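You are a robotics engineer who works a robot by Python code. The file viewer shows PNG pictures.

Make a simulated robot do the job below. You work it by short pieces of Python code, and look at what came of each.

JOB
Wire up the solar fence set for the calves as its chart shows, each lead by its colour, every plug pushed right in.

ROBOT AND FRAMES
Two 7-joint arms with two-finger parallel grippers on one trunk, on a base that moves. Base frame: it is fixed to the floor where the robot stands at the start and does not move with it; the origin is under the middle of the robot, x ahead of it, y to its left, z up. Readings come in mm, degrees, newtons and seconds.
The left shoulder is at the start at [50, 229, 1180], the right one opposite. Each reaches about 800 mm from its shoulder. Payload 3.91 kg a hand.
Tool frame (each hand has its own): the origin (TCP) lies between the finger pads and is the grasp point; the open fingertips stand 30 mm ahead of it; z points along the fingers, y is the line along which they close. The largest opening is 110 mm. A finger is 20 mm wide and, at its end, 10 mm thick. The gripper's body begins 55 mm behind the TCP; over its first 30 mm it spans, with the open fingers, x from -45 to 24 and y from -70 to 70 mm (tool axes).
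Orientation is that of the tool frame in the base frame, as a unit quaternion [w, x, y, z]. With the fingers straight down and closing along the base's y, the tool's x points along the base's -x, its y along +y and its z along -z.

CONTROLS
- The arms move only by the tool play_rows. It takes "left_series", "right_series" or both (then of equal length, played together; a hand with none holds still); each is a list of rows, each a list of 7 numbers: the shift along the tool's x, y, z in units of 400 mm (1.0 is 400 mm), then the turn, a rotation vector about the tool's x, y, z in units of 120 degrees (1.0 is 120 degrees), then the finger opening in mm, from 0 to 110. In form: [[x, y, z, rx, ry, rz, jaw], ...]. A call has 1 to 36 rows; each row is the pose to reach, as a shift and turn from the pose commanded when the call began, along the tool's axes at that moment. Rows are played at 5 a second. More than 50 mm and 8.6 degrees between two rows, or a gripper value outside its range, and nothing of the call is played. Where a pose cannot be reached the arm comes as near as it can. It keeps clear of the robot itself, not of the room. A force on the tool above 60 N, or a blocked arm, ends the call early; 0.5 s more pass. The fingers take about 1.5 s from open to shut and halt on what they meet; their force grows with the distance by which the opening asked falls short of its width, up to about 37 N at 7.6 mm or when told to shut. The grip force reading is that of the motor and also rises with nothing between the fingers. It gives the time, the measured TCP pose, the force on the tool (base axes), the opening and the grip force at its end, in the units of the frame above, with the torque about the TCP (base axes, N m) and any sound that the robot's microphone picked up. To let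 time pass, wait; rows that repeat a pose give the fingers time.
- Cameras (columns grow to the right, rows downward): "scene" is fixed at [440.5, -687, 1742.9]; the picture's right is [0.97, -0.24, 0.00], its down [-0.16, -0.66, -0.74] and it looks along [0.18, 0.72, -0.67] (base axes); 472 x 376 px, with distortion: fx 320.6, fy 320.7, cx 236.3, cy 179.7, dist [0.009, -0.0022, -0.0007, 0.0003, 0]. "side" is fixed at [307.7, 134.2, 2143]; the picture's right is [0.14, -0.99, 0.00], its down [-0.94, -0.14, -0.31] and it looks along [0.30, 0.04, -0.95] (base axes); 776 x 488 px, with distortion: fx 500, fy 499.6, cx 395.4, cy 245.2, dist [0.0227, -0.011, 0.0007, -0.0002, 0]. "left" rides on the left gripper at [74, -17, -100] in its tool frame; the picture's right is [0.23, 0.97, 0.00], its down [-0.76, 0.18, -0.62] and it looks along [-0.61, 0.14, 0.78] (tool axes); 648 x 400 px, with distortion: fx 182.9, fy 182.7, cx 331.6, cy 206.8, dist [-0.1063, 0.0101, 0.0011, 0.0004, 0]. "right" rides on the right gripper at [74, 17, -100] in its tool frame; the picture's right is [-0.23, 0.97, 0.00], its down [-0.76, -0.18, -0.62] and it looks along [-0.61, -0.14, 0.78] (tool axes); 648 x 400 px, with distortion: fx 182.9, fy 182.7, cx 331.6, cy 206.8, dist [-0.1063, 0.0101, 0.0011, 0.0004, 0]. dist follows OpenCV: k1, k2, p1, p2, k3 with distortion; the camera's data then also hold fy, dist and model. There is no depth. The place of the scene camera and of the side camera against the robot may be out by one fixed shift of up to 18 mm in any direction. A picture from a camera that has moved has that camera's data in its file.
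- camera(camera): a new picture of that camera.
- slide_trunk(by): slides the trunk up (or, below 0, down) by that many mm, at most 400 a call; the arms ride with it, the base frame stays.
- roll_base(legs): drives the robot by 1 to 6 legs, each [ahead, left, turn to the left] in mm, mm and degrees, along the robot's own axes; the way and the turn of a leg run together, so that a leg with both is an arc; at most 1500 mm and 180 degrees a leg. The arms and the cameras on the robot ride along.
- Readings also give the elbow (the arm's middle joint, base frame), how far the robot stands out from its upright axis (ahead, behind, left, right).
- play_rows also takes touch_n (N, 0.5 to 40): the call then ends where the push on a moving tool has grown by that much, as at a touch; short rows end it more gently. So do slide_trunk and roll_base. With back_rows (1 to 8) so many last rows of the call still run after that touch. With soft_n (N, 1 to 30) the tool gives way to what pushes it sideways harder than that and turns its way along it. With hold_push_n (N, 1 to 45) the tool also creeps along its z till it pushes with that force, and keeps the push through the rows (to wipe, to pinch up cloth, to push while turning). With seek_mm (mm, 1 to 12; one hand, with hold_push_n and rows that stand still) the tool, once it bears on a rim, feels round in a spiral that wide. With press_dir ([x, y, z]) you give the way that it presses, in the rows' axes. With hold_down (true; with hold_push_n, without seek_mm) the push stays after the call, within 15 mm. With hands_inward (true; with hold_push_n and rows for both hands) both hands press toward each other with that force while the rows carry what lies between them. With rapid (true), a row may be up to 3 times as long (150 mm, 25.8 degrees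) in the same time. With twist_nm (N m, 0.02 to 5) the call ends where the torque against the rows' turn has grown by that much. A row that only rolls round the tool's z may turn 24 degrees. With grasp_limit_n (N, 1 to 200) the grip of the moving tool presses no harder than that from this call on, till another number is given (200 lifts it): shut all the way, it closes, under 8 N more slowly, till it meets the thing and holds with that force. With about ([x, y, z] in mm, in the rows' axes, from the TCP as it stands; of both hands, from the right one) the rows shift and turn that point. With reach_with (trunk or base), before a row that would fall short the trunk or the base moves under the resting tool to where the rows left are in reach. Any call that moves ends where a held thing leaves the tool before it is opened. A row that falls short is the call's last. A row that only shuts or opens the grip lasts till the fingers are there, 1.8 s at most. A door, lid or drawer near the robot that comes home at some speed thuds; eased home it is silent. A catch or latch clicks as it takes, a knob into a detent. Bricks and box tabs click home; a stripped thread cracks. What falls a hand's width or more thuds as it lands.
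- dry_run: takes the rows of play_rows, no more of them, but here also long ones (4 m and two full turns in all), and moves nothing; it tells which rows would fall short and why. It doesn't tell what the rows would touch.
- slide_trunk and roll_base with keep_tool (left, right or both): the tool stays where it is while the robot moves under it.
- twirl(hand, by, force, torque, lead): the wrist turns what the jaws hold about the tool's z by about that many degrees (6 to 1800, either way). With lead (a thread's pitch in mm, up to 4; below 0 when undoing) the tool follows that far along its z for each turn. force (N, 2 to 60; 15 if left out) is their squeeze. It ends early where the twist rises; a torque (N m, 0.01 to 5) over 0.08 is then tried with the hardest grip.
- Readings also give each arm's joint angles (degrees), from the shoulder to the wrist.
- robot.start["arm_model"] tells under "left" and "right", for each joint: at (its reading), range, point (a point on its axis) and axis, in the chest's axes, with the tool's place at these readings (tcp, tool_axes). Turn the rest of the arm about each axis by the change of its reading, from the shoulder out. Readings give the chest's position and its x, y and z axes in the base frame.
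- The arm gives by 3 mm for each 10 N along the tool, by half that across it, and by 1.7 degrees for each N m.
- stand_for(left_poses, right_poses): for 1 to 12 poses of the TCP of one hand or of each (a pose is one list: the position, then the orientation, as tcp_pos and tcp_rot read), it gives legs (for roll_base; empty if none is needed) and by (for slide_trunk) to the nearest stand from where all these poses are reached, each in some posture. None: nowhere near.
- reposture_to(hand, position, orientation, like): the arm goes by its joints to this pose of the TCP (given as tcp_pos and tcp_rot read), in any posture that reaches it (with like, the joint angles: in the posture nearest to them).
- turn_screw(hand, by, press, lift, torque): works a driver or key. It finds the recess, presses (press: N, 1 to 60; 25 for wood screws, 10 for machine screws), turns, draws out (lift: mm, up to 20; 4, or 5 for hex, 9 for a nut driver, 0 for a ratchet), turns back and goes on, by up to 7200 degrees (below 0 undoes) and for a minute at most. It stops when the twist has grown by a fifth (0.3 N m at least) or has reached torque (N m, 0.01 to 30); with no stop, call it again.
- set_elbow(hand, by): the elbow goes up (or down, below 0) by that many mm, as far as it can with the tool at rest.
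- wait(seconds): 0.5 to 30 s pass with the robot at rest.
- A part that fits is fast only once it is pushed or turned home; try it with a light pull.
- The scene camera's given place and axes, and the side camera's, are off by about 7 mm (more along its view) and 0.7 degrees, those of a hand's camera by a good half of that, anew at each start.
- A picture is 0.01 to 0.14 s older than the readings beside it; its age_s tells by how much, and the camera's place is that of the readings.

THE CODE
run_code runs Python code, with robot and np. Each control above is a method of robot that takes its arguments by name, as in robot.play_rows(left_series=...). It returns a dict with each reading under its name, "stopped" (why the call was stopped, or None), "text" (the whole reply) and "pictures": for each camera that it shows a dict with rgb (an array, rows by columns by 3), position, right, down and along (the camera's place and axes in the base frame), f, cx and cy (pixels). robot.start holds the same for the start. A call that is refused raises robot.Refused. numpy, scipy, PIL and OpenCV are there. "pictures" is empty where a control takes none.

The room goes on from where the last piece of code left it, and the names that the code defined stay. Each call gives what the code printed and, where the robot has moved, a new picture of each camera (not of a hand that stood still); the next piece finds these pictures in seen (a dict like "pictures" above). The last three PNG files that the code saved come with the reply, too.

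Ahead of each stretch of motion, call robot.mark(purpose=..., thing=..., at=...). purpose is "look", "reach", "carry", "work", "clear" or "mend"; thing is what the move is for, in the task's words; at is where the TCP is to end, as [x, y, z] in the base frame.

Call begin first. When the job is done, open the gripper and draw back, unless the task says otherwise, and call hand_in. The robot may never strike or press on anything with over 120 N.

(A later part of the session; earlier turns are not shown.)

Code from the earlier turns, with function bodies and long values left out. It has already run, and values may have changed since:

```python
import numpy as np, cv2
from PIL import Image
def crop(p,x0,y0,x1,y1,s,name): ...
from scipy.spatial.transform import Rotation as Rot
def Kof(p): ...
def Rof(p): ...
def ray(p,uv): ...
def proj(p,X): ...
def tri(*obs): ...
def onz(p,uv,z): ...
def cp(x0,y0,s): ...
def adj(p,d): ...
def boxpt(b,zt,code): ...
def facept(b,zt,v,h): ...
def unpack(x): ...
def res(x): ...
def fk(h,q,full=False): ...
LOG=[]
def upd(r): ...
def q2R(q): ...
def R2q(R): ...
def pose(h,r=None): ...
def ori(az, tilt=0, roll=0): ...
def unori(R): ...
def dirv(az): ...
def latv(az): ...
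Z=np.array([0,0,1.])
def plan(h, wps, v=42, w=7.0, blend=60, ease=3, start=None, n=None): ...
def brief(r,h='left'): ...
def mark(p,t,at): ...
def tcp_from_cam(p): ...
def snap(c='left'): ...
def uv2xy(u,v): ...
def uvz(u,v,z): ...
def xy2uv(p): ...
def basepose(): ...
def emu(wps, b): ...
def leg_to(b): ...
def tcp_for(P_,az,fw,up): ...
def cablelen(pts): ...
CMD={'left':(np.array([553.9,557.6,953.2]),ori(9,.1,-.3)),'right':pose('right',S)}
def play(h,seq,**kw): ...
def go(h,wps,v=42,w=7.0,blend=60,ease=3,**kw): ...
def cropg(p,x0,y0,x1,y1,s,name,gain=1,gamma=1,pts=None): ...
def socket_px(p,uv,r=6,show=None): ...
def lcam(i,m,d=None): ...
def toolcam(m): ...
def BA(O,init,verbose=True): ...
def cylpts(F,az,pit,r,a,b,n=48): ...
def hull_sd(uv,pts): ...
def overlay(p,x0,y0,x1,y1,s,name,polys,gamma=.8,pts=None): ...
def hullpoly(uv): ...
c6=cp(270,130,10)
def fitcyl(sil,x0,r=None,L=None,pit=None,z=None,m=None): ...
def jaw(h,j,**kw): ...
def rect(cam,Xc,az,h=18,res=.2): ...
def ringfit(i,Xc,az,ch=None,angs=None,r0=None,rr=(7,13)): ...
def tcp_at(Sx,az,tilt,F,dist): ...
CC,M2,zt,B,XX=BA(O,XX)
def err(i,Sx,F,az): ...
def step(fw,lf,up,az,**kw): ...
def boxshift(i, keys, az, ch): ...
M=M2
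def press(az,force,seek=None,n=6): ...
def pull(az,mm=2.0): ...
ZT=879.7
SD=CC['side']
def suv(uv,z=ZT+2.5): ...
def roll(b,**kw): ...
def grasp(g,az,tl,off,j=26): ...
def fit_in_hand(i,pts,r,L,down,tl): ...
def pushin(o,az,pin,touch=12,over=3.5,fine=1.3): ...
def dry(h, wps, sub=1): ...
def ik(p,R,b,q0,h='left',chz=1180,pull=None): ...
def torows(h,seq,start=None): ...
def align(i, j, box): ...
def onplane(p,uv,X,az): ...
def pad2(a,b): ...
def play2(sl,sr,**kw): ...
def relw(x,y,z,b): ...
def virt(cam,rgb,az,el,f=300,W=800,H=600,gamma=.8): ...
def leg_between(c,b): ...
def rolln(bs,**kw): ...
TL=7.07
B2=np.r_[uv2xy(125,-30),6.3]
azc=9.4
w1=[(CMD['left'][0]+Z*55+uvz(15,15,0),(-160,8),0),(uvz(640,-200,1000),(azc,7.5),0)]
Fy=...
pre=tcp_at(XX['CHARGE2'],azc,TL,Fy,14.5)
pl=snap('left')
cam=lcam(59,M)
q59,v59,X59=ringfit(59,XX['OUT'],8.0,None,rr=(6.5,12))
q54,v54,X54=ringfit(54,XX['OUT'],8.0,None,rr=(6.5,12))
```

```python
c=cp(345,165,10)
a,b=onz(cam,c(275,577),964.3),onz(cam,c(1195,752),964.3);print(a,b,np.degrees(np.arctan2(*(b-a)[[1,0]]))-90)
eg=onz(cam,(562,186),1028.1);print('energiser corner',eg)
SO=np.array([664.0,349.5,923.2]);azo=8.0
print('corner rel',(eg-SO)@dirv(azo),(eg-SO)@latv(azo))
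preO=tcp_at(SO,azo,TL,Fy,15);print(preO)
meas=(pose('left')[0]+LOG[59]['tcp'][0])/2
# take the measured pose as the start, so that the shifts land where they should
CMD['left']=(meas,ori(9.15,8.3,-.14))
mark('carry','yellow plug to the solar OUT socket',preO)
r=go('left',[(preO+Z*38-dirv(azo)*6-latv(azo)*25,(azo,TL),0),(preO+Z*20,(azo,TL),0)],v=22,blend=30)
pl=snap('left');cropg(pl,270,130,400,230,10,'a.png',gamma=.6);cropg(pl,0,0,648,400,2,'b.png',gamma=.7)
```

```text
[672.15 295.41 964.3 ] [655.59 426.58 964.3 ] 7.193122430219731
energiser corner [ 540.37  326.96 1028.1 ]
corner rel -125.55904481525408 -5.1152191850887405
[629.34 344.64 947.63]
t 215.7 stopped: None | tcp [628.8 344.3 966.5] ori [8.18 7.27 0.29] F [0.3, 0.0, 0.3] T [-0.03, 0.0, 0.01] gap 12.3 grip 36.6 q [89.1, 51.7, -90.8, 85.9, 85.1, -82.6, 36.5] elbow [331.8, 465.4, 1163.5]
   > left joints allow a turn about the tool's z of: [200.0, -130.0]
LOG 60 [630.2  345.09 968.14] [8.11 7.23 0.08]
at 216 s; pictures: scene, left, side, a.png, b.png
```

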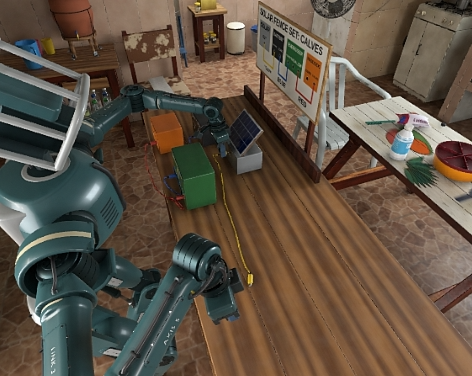

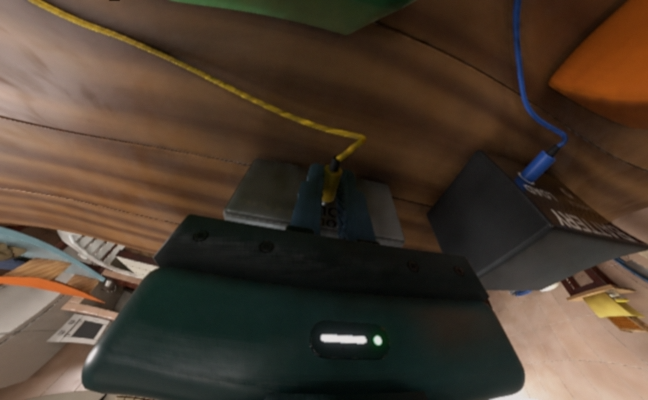

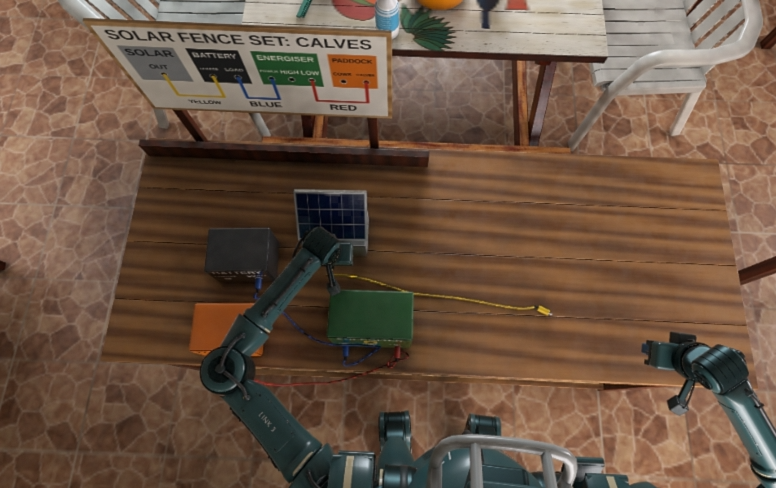

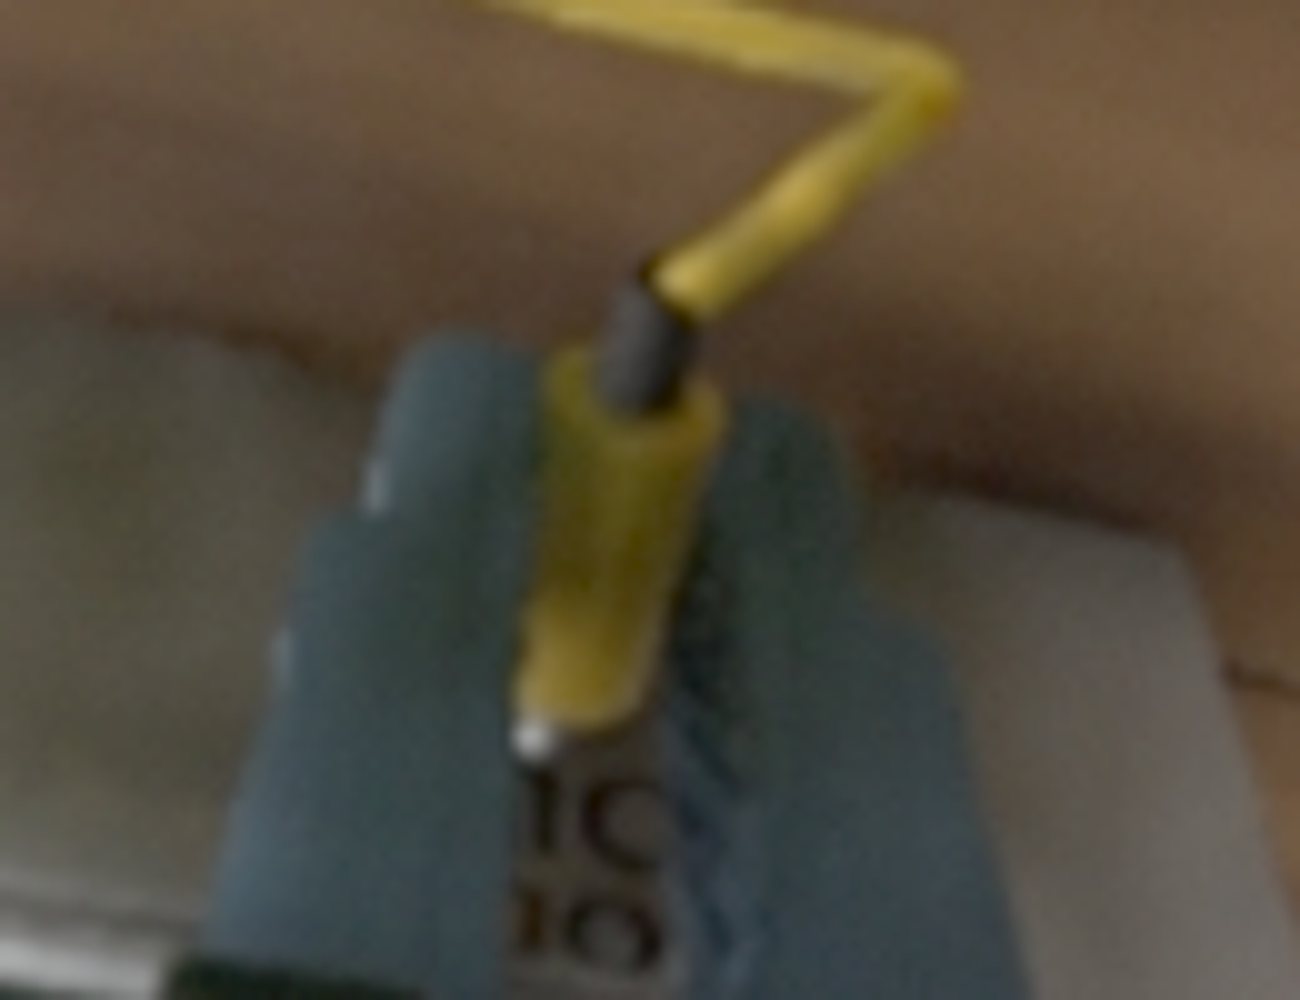

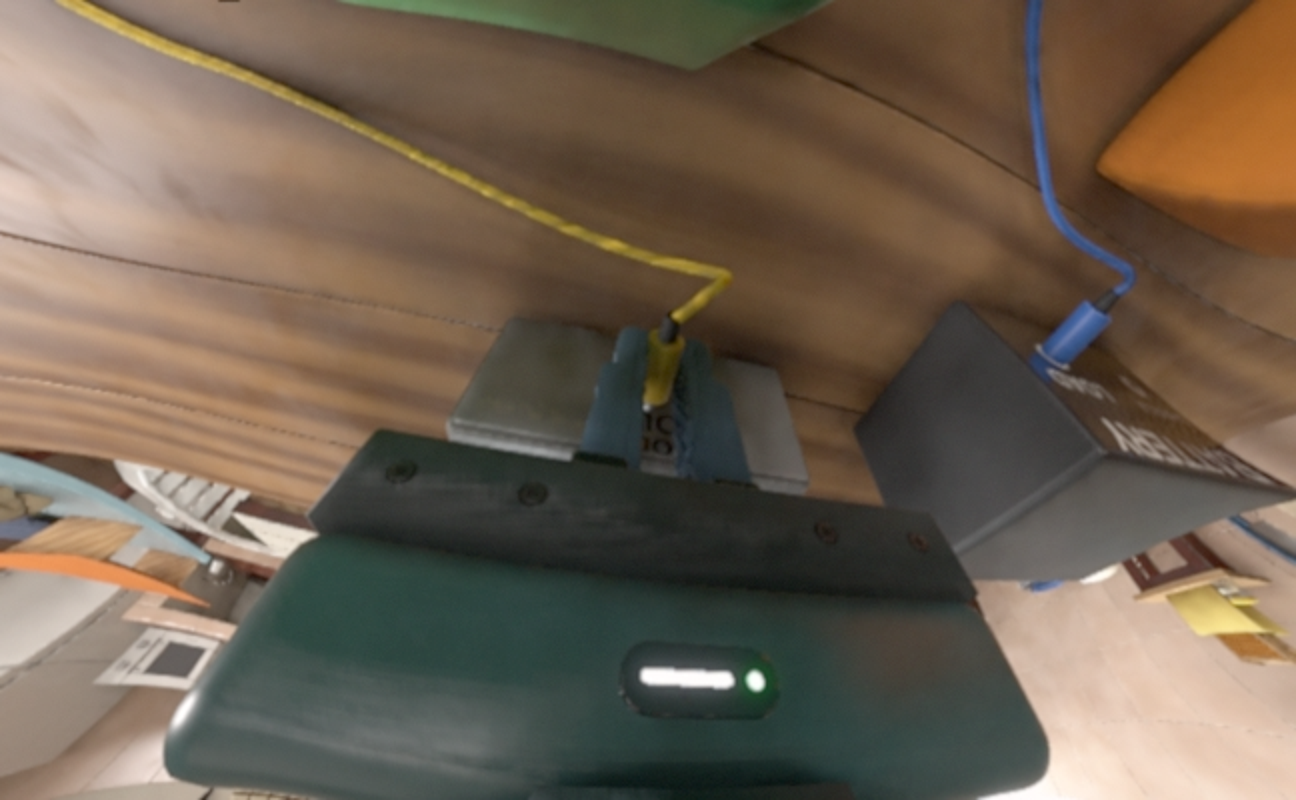

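```python
cam=lcam(60,M)
def rectw(cam,Xc,az,w=90,zlo=-50,zhi=50,res=.15):
    ga=np.arange(-w,w,res);gb=np.arange(-zhi,-zlo,res);A,Bz=np.meshgrid(ga,gb)
    W=Xc-A.reshape(-1,1)*latv(az)-Bz.reshape(-1,1)*Z
    uv=proj(cam,W).reshape(len(gb),len(ga),2).astype(np.float32)
    im=cv2.remap(cam['rgb'],uv[...,0],uv[...,1],cv2.INTER_CUBIC);im=(255*(im/255.)**.55).astype(np.uint8)
    for a in(-77.7,0,77.7): cv2.line(im,(int((a+w)/res),0),(int((a+w)/res),len(gb)),(0,255,0),1)
    for z in(41.1,0,-43.5): cv2.line(im,(0,int((zhi-z)/res)),(len(ga),int((zhi-z)/res)),(0,255,0),1)
    return im
Image.fromarray(np.vstack([rectw(lcam(59,M),SO,7.7),rectw(cam,SO,7.7)])).save('a.png')
```

```text
at 216 s; pictures: a.png
```

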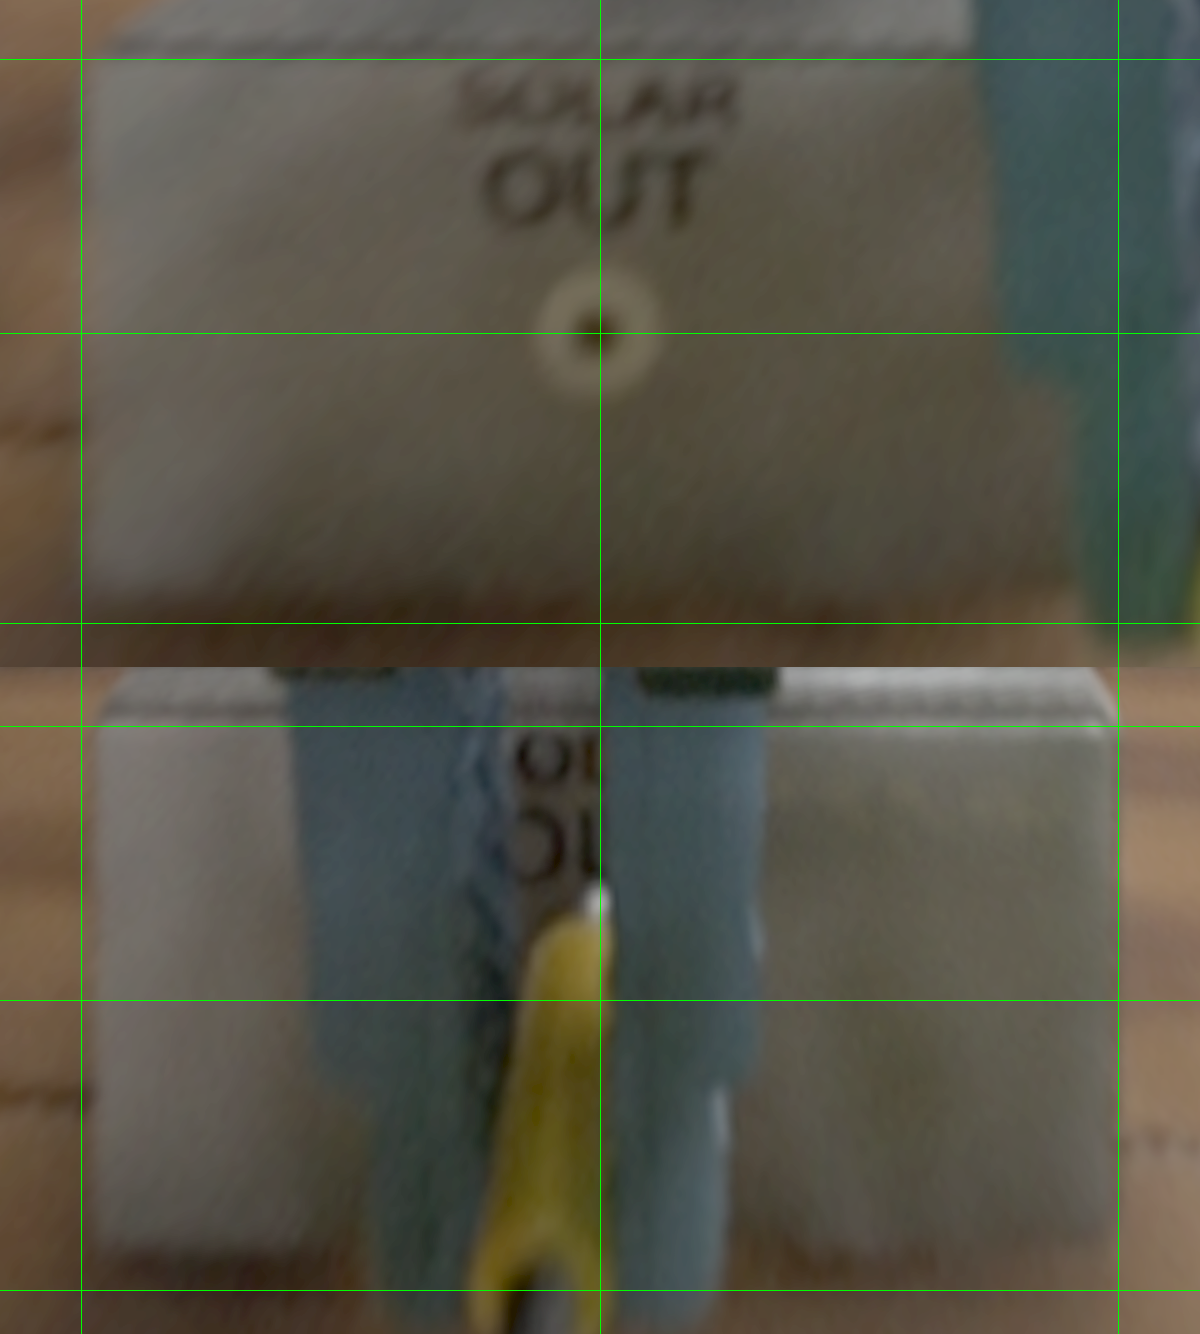

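```python
azo=7.7
o=err(60,SO+[0.6,-.3,0.4],Fy,azo)
p=CMD['left'][0]
tgt=p+dirv(azo)*(o[0]-13.5)+latv(azo)*o[1]+Z*o[2]
r=go('left',[(tgt,(azo-.15,TL-.15,-.15),0)],v=4.5,ease=1,touch_n=3)
pl=snap('left');cropg(pl,295,160,365,230,14,'a.png',gamma=.55)
Image.fromarray(rectw(lcam(len(LOG)-1,M),SO,azo)).save('b.png')
o=err(len(LOG)-1,SO,Fy,azo)
```

```text
socket from plug front (ahead,left,up) [ 14.57  -0.7  -20.16]
t 217.5 stopped: stopped in row 5 (left hand): the force on the tool changed by as much as was asked; the commanded pose now lies on the row's line, as far along as the tool got | tcp [630.9 344.9 948.6] ori [ 7.56  6.99 -0.35] F [0.9, -0.2, 0.2] T [-0.05, 0.08, 0.03] gap 12.3 grip 37.2 q [86.8, 51.4, -90.9, 84.9, 84.6, -80.5, 35.5] elbow [335.3, 462.7, 1156.1]
   > left joints allow a turn about the tool's z of: [200.0, -130.0]
   > stopped in row 5 (left hand): the force on the tool changed by as much as was asked; the commanded pose now lies on the row's line, as far along as the tool got
LOG 61 [630.76 345.12 947.61] [ 7.59  6.97 -0.41]
socket from plug front (ahead,left,up) [13.57  0.11  0.05]
at 218 s; pictures: scene, left, side, a.png, b.png
```

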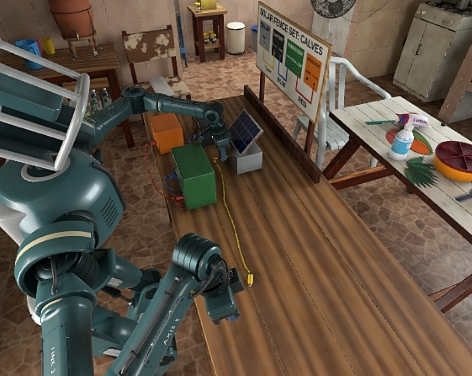

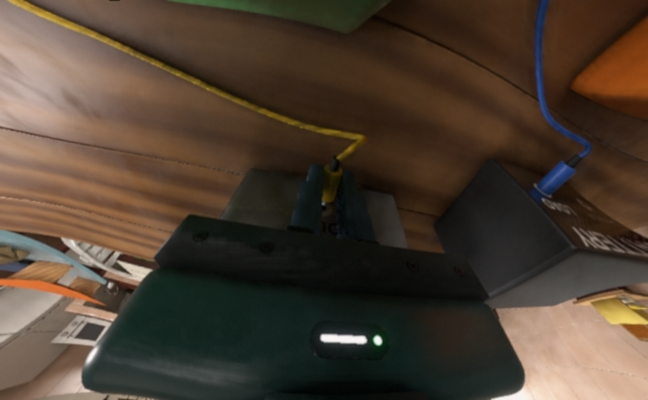

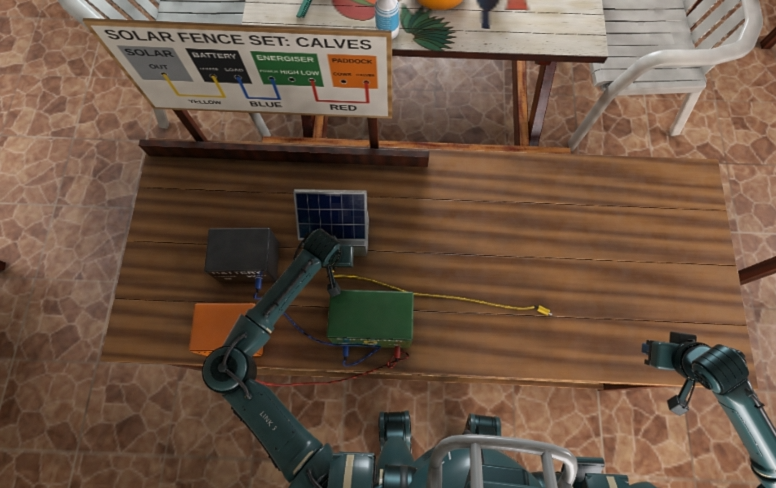

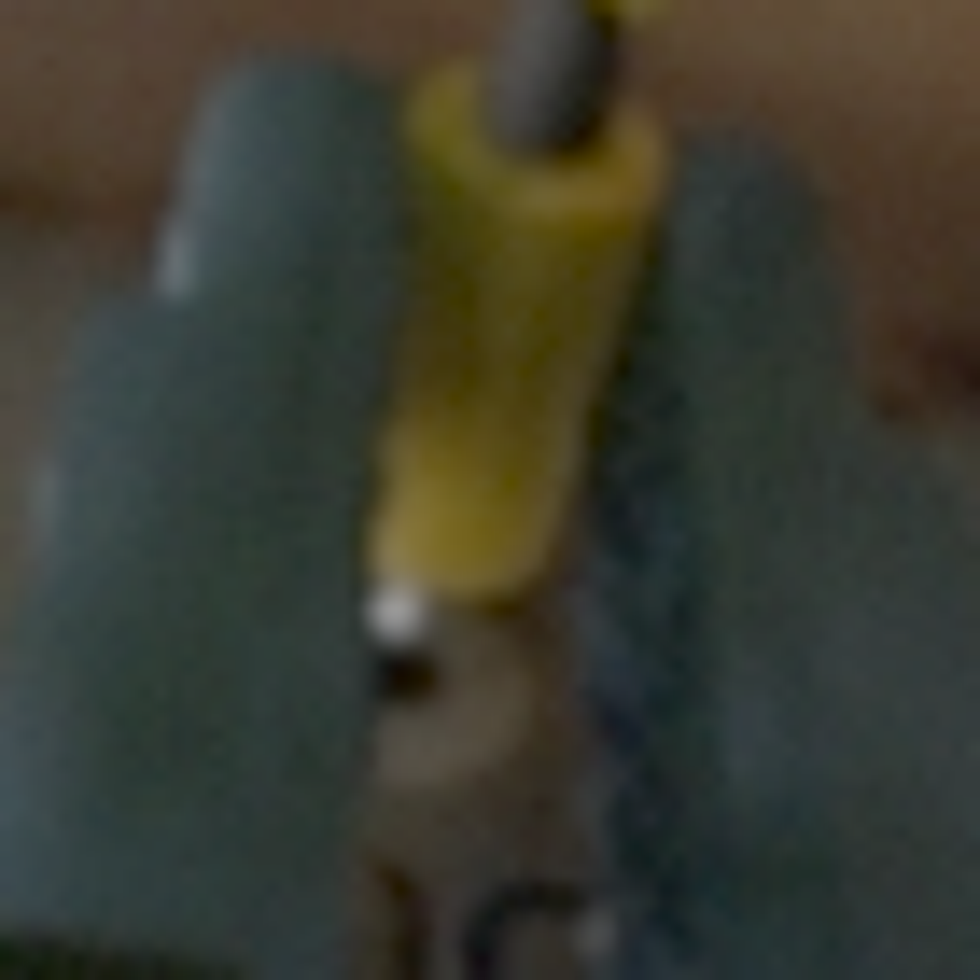

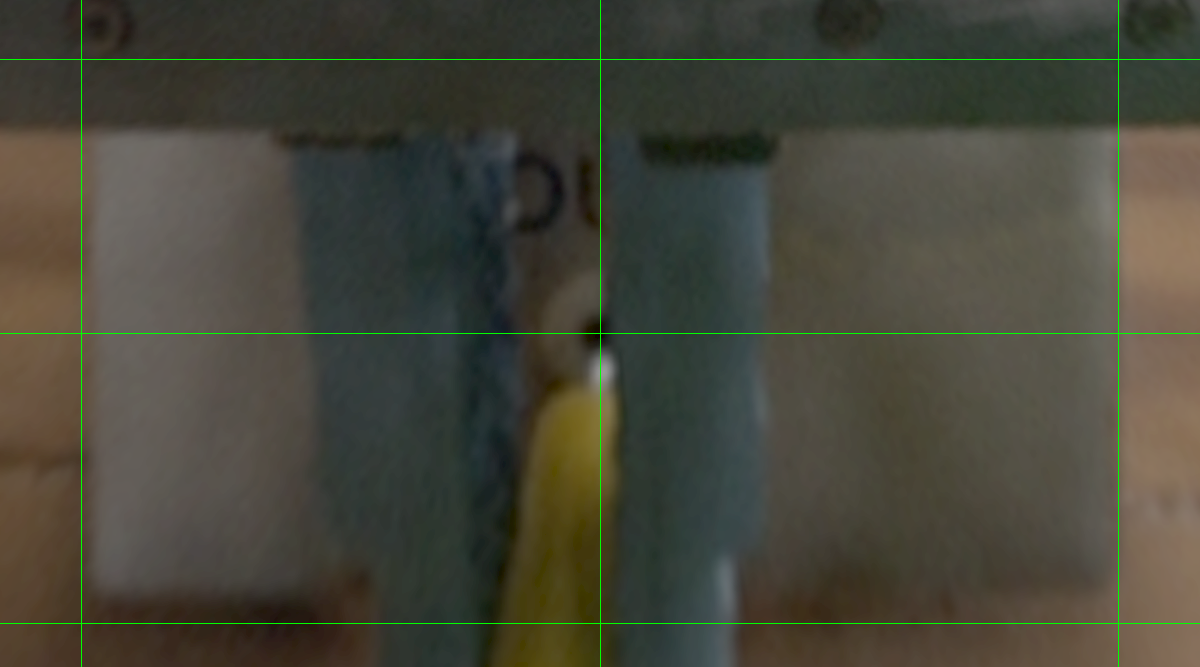

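```python
CMD['left']=((pose('left')[0]+LOG[61]['tcp'][0])/2,CMD['left'][1]);P0=CMD['left'][0].copy()
mark('work','yellow plug pushed right in to solar OUT',P0+13.6*dirv(azo))
r=pushin(np.array([13.6,0.4,0.0]),azo,10.5,touch=17,over=4.5,fine=1.4)
print('went',(pose('left')[0]-P0)@dirv(azo))
pl=snap('left');cropg(pl,295,160,365,230,14,'a.png',gamma=.5)
Image.fromarray(rectw(lcam(len(LOG)-1,M),SO,azo)).save('b.png')
o=err(len(LOG)-1,SO,Fy,azo)
```

```text
t 220.4 stopped: None | tcp [644.2 346.9 949.7] ori [ 7.67  6.51 -0.55] F [-12.0, -4.2, 2.0] T [-0.1, 0.17, -0.05] gap 12.3 grip 37.0 q [86.6, 48.7, -90.4, 79.9, 85.2, -81.0, 32.9] elbow [343.3, 454.4, 1157.7]
   > left joints allow a turn about the tool's z of: [200.0, -140.0]
   > heard: snap
went 13.503550273074634
LOG 62 [644.06 348.06 949.85] [ 7.44  6.41 -0.48]
socket from plug front (ahead,left,up) [ 0.23 -0.94 -1.99]
at 220 s; pictures: scene, left, side, a.png, b.png
```

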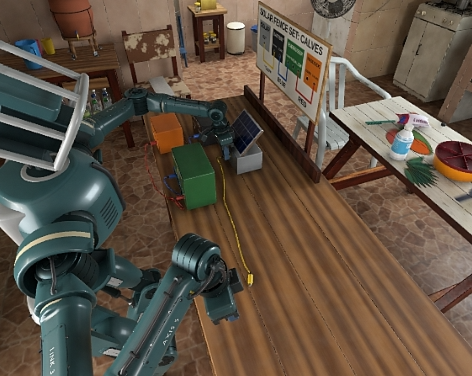

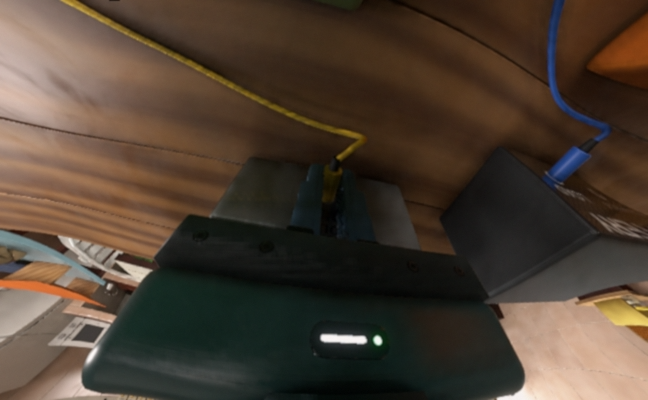

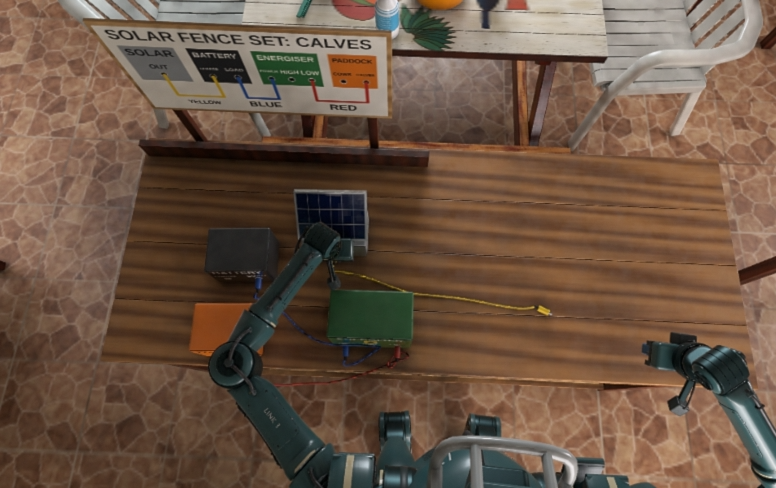

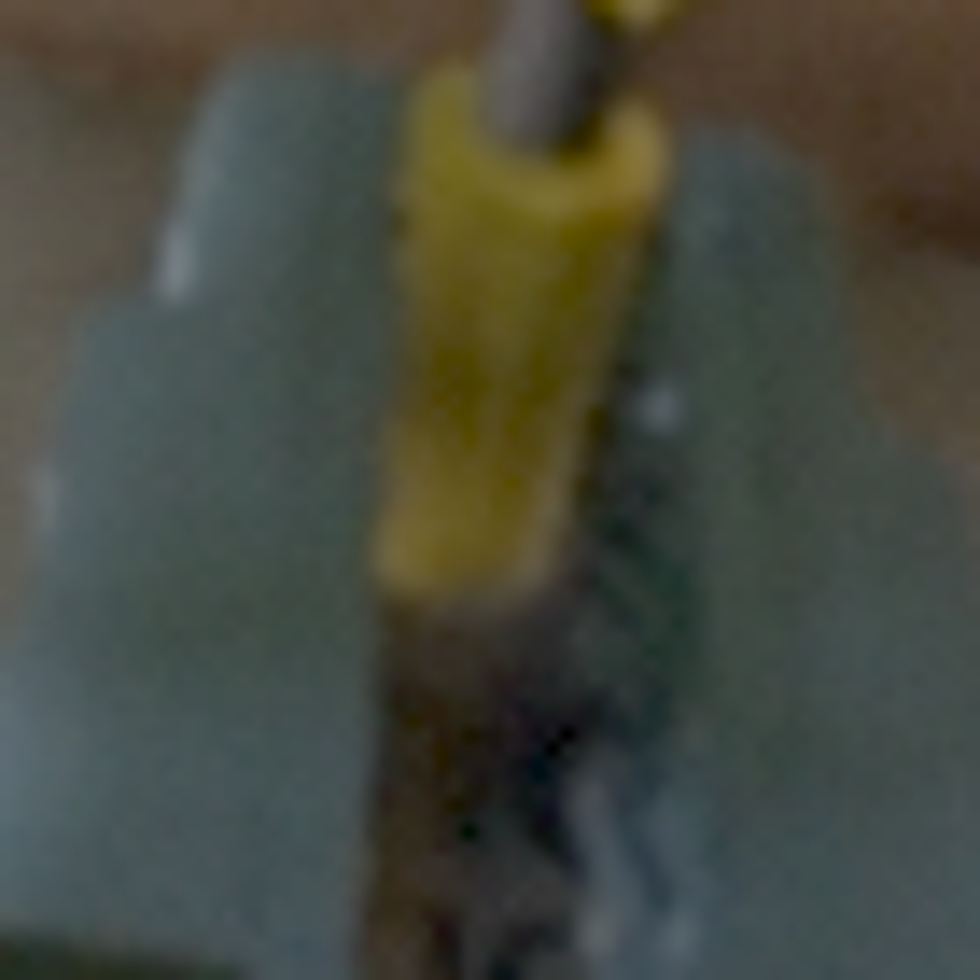

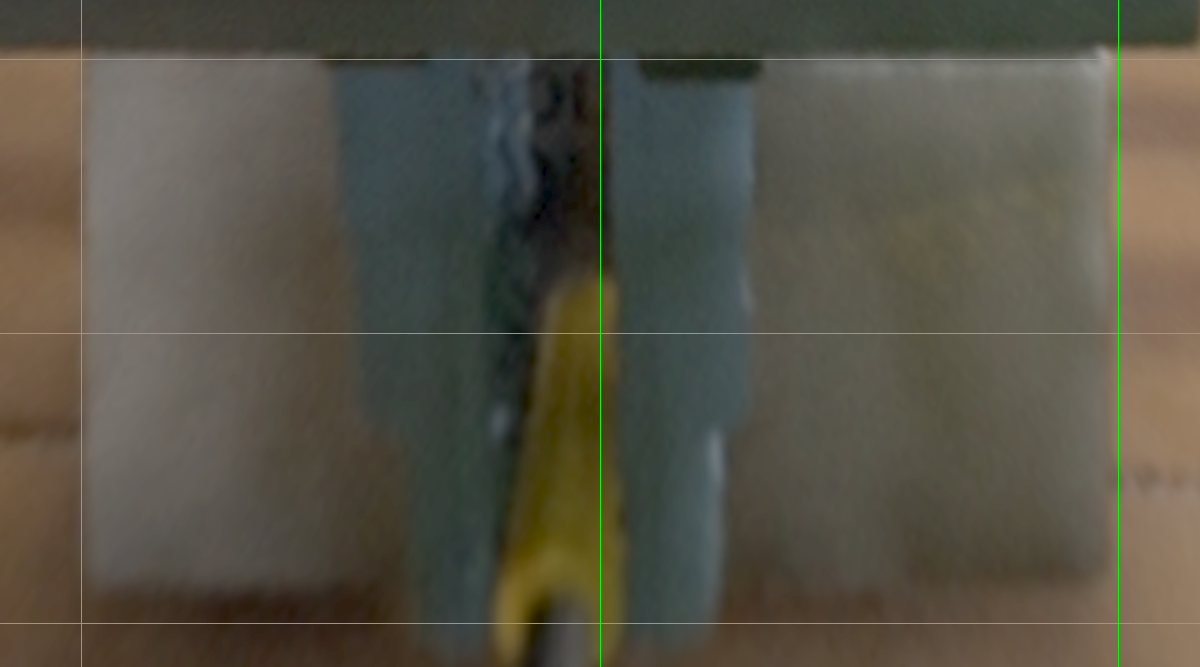

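```python
p,R=CMD['left']
r=play('left',[(p+dirv(azo)*k*.8-latv(azo)*.15*k,R,0) for k in range(1,5)],touch_n=5.5)
print('went',(pose('left')[0]-P0)@dirv(azo))
pl=snap('left');i=len(LOG)-1
print('box shift',align(62,i,(212,150,290,215)),align(62,i,(372,172,425,235)),'battery',align(62,i,(450,140,600,260)))
ps2=snap('side')
Image.fromarray(rectw(lcam(i,M),SO,azo)).save('b.png')
o=err(i,SO,Fy,azo)
```

```text
t 221.9 stopped: stopped in row 4 (left hand): the force on the tool changed by as much as was asked; the commanded pose now lies on the row's line, as far along as the tool got | tcp [644.7 346.9 949.7] ori [ 7.57  6.31 -0.19] F [-4.6, -1.1, 1.2] T [0.01, 0.1, -0.01] gap 12.3 grip 37.0 q [86.6, 48.6, -90.3, 79.8, 85.1, -81.4, 33.0] elbow [343.5, 452.8, 1156.5]
   > left joints allow a turn about the tool's z of: [200.0, -140.0]
   > stopped in row 4 (left hand): the force on the tool changed by as much as was asked; the commanded pose now lies on the row's line, as far along as the tool got
went 13.999041872932052
LOG 63 [644.62 346.52 949.21] [ 7.54  6.26 -0.2 ]
box shift [-0.22  0.02] [-0.18 -0.29] battery [-0.29 -1.01]
socket from plug front (ahead,left,up) [-0.05  0.51 -1.3 ]
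at 222 s; pictures: scene, side, b.png
```

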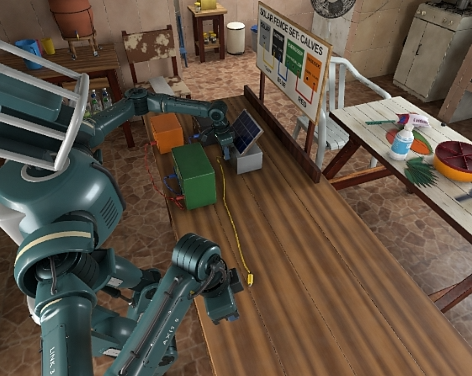

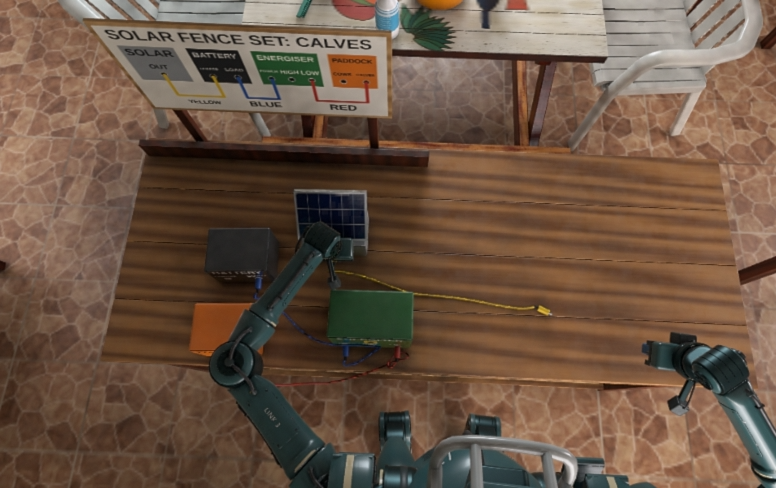

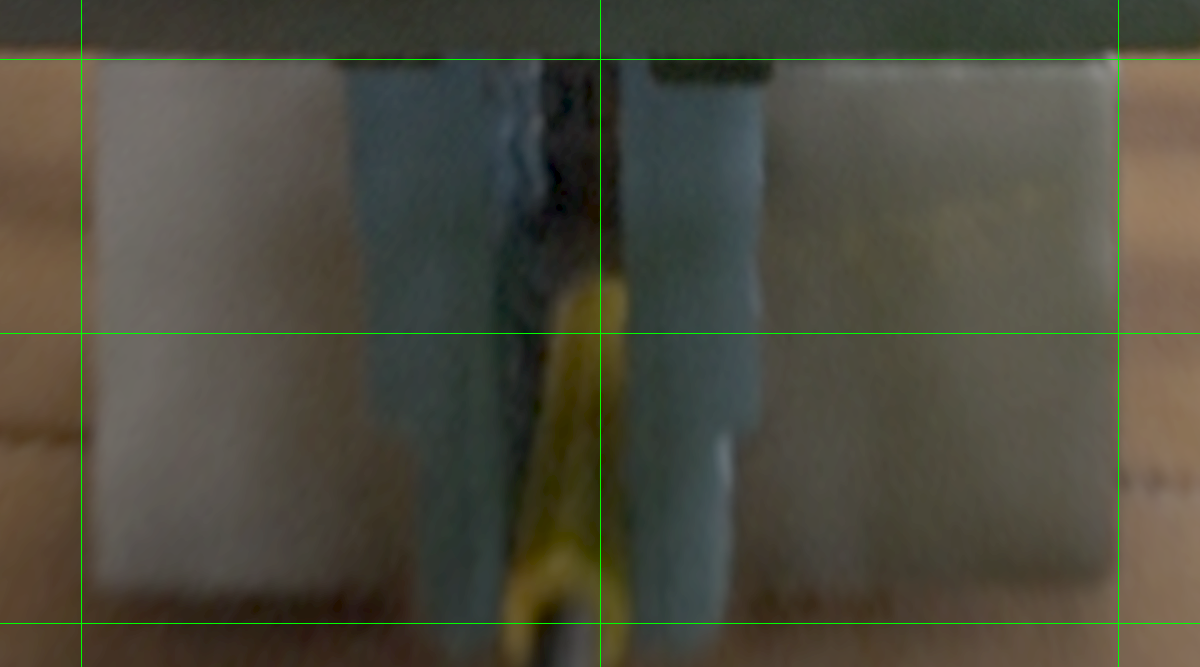

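```python
mark('work','yellow plug in OUT, light pull to check',CMD['left'][0]-3*dirv(azo))
r=pull(azo,3.2)
pl=snap('left');i=len(LOG)-1
print('box shift',align(63,i,(212,150,290,215)),align(63,i,(372,172,425,235)))
ps=snap('side');pr=snap('right')
cropg(ps,500,285,570,335,16,'a.png',gamma=.8)
cropg(pr,380,70,520,170,8,'b.png',gamma=.8)
```

```text
t 223.0 stopped: None | tcp [644.2 346.9 949.4] ori [ 7.35  7.35 -0.13] F [4.0, -2.5, 1.2] T [-0.04, -0.1, -0.04] gap 12.3 grip 36.6 q [86.5, 49.3, -90.2, 81.1, 84.4, -80.6, 33.5] elbow [341.7, 454.5, 1154.9]
   > left joints allow a turn about the tool's z of: [200.0, -140.0]
pull N 3.628967335313615
LOG 64 [644.67 348.21 948.78] [ 7.28  7.18 -0.15]
box shift [0.38 0.04] [-0.38 -0.8 ]
at 223 s; pictures: scene, side, a.png, b.png
```

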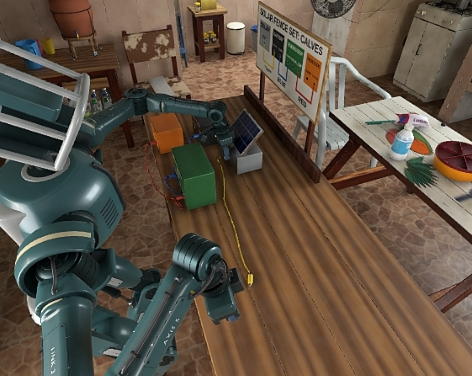

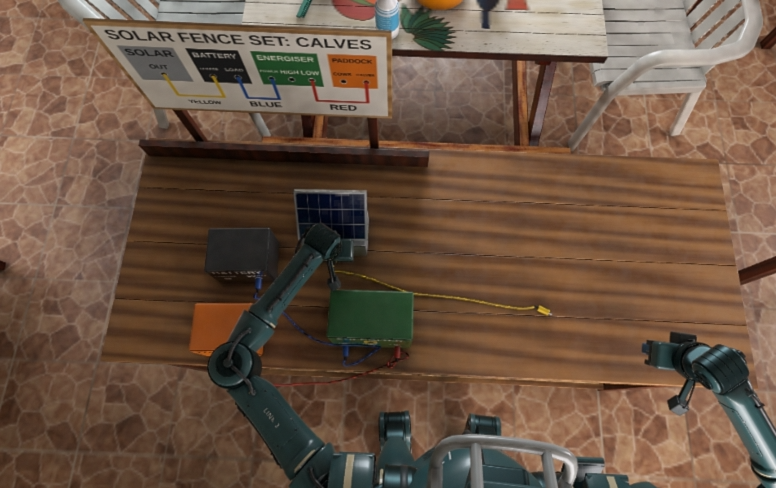

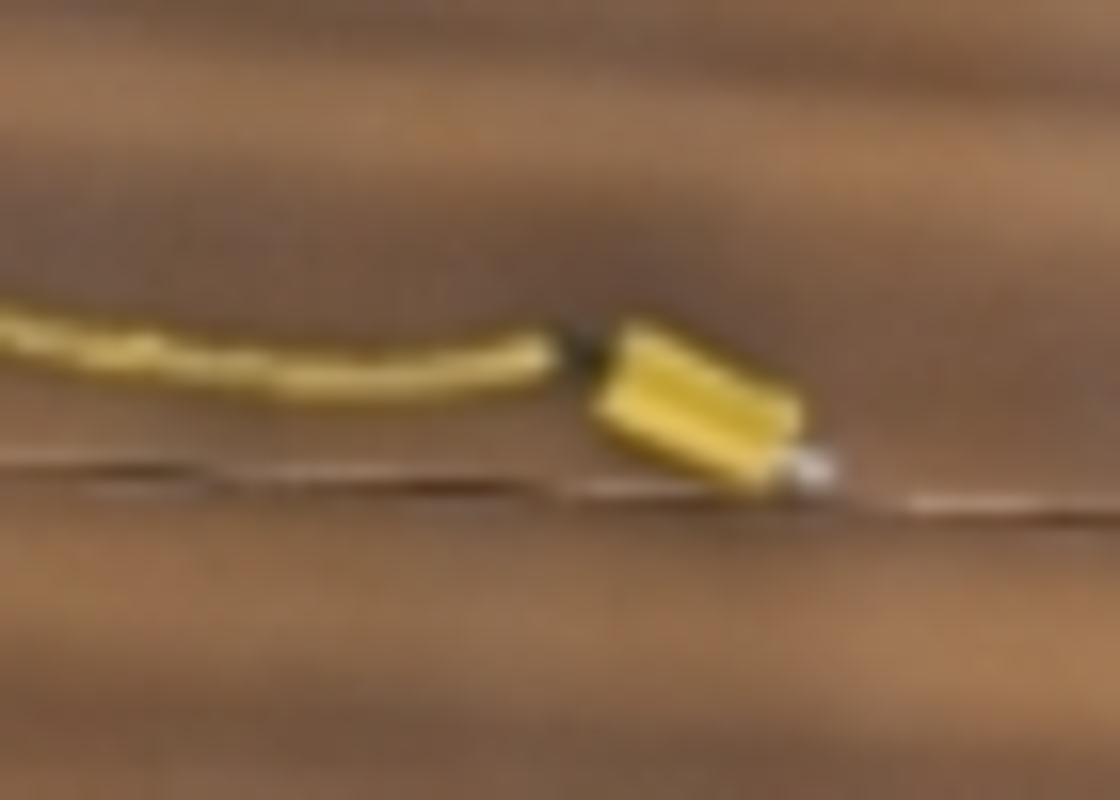

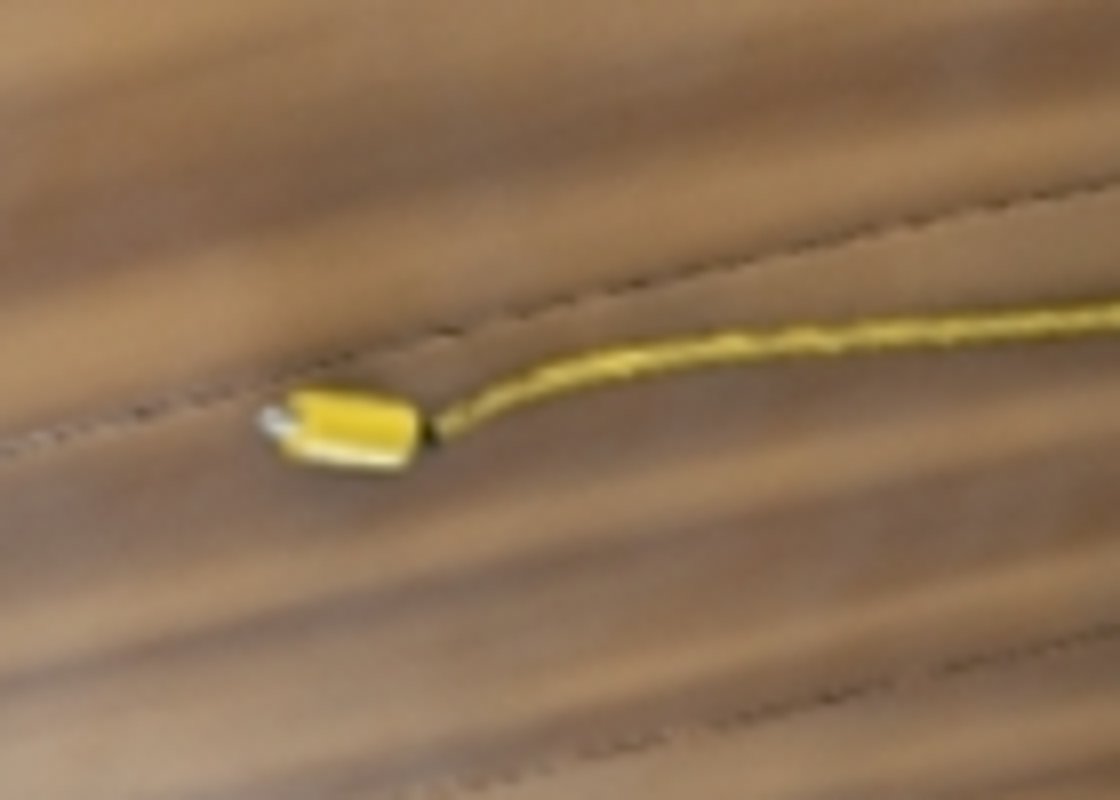

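```python
c=cp(500,285,16)
f2=onz(SD,c(783,447),ZT+7);r2=onz(SD,c(612,365),ZT+7);d=f2-r2;az2=np.degrees(np.arctan2(d[1],d[0]));print(f2,xy2uv(f2),az2,np.linalg.norm(d))
c=cp(380,70,8);f3=onz(pr,c(292,425),ZT+7);r3=onz(pr,c(410,437),ZT+7);d=f3-r3;print(f3,np.degrees(np.arctan2(d[1],d[0])),np.linalg.norm(d))
g2=np.r_[(f2-19.5*dirv(az2))[:2],ZT+31.5]
p=CMD['left'][0]
w3=[(p+Z*75-dirv(azo)*8,(5,7),28),(uvz(640,60,1035),(-45,7),28),(g2+Z*60,(az2,7),28)]
dry('left',w3+[(g2,(az2,7),28)])
w4=[(g2+Z*60+uvz(20,25,0),(az2+15,7),0),(uvz(635,40,1010),(-10,7),0),(uvz(625,290,1005),(azc,7),0),(uvz(586,400,995),(azc,7),0),(pre+Z*40,(azc,7),0),(pre,(azc,7),0),(pre+dirv(azc)*20,(azc,7),0)]
dry('left',w3+[(g2,(az2,7),28)]+w4)
```

```text
[ 595.3 -207.2  886.7] [ 568.97 -271.28] -108.38896445952957 28.757005825198906
[ 592.31 -211.97  886.7 ] -106.04135417091102 30.96472461192038
4 left hand would fall short: row 3, 4 (row 3: joint 2 at its end (1 is at the shoulder); short by 18.0 mm and 3.0 degrees; no clear posture reaches the last pose from here; it does with the base 100.0 mm ahead and 0.0 to the left; it does with the tool turned by [-5.0, -14.0, 2.0] degrees about the base axes; with reach_with the robot looks for a place from which the rows are in reach)
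12 left hand would fall short: row 3, 4, 5 (row 3: joint 2 at its end (1 is at the shoulder); short by 18.0 mm and 3.0 degrees; another posture of the arm reaches the last pose; with reach_with the robot looks for a place from which the rows are in reach)
at 223 s; pictures: scene, side
```

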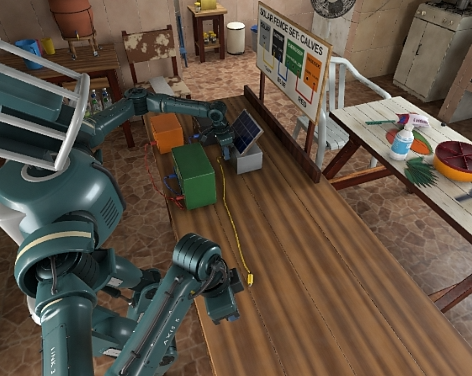

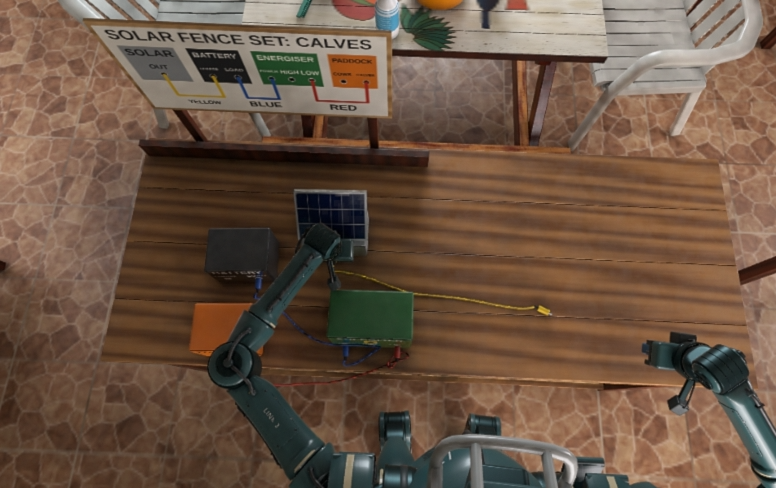

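```python
az2=-107.8
g2=np.r_[(f2+[-1,-1.5,0]-19.5*dirv(az2))[:2],ZT+31.5]
for st in [(128,-90,6),(128,-110,6),(128,-130,6)]:
    B3=np.r_[uv2xy(*st[:2]),st[2]];print(st)
    dry('left',w3[:2]+emu([(g2+Z*70,(az2,7),28),(g2,(az2,7),28),(g2+uvz(5,-10,0),(az2,7),28)]+w4,B3))
```

```text
(128, -90, 6)
13 every row is in reach
(128, -110, 6)
13 every row is in reach
(128, -130, 6)
13 every row is in reach
at 223 s; pictures: scene, side
```

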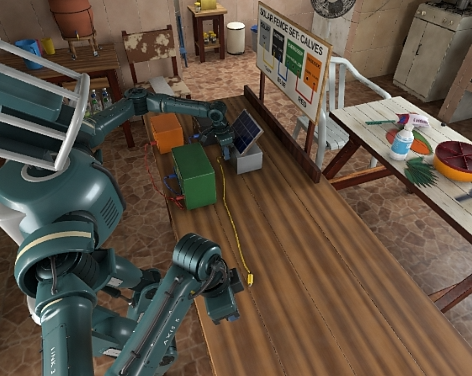

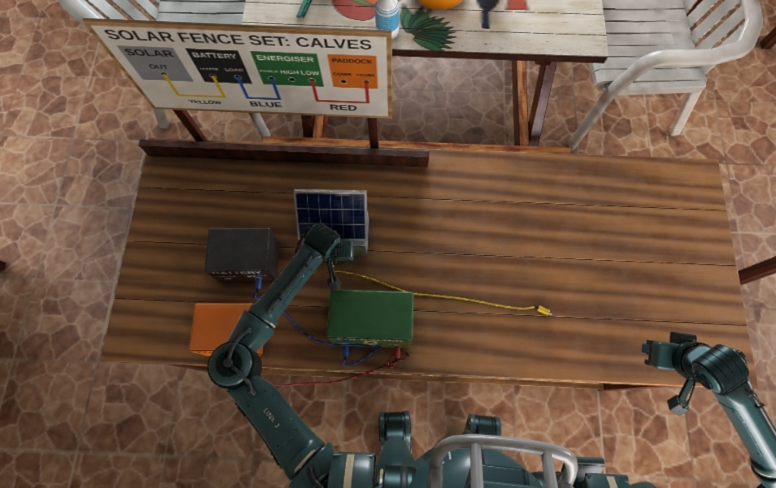

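```python
B3=np.r_[uv2xy(126,-110),6.0]
q,e,el=ik(g2,ori(az2,7),B3,np.array([82,0,-93,85,88,-86,-30.]),chz=1170);print(q,e,el,xy2uv(Rot.from_euler('z',6,degrees=True).apply(el)+[B3[0],B3[1],0]))
mark('clear','yellow plug in OUT',CMD['left'][0]+Z*75)
r=jaw('left',28)
mark('reach','yellow lead, second plug',g2)
p=CMD['left'][0]
w3=[(p+Z*80-dirv(azo)*2,(6,7),28),(uvz(640,70,1035),(-45,7),28)]+emu([(g2+Z*85,(az2,7),28)],B3)
seq=plan('left',w3,v=40,w=7.8,blend=40,start=CMD['left'])
for s in seq[:8]:print(xy2uv(s[0]),s[0][2],unori(s[1]))
r=play('left',seq)
r=rolln([B3])
pl=snap('left');cropg(pl,270,80,400,200,9,'a.png',gamma=.8)
ps=snap('side');cropg(ps,190,170,450,400,4.5,'b.png',gamma=.7)
```

```text
[  90.04  -10.97 -104.84   61.86  102.06  -71.79  -43.12] 2.9209221310757126e-13 [350.66 151.01  -5.  ] [477.45  39.17]
t 224.0 stopped: None | tcp [644.1 347.1 949.2] ori [ 7.34  7.46 -0.13] F [-1.0, 0.3, -0.5] T [-0.05, -0.03, -0.04] gap 28.6 grip 0.1 q [86.5, 49.3, -90.2, 81.1, 84.4, -80.6, 33.4] elbow [346.0, 455.3, 1153.5]
   > left joints allow a turn about the tool's z of: [200.0, -140.0]
[675.36 273.97] 962.3369763257996 [ 7.32  6.42 -0.16]
[674.73 273.96] 987.6109289773985 [ 6.83  6.64 -0.1 ]
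[671.87 261.81] 1022.0104858941281 [ 3.12  6.93 -0.02]
[666.89 232.86] 1030.7673603679746 [-4.27  7.    0.  ]
[662.01 203.29] 1031.535854235248 [-11.67   7.     0.  ]
[657.13 173.72] 1032.3043481025215 [-19.06   7.    -0.  ]
[652.24 144.15] 1033.072841969795 [-26.46   7.     0.  ]
[647.36 114.58] 1033.8413358370685 [-33.85   7.     0.  ]
t 228.3 stopped: None | tcp [ 589.2 -118.5  992.2] ori [-107.67    6.44    0.26] F [0.1, 0.1, 0.0] T [0.01, -0.02, -0.01] gap 28.6 grip 0.1 q [89.7, -10.2, -86.3, 62.6, 92.1, -88.0, -41.0] elbow [458.0, 171.6, 1163.9]
   > left joints allow a turn about the tool's z of: [130.0, -210.0]
[[5.56329255831605, -72.48780007777695, 0.0]]
t 229.9 stopped: None | tcp [ 602.  -189.   992.4] ori [-107.57    6.57    0.44] F [-0.3, -0.7, 0.2] T [-0.05, -0.04, -0.02] gap 28.6 grip 0.0 q [89.7, -10.1, -86.3, 62.8, 92.0, -87.9, -40.8] elbow [470.7, 97.7, 1165.1]
base [139.2 -87.9   5.9] [ 128.71 -102.64] chest [138.4, -92.1, 1165.9]
LOG 65 [ 601.44 -189.4   992.98] [-107.66    6.51    0.45]
at 230 s; pictures: scene, right, left, side, a.png, b.png
```

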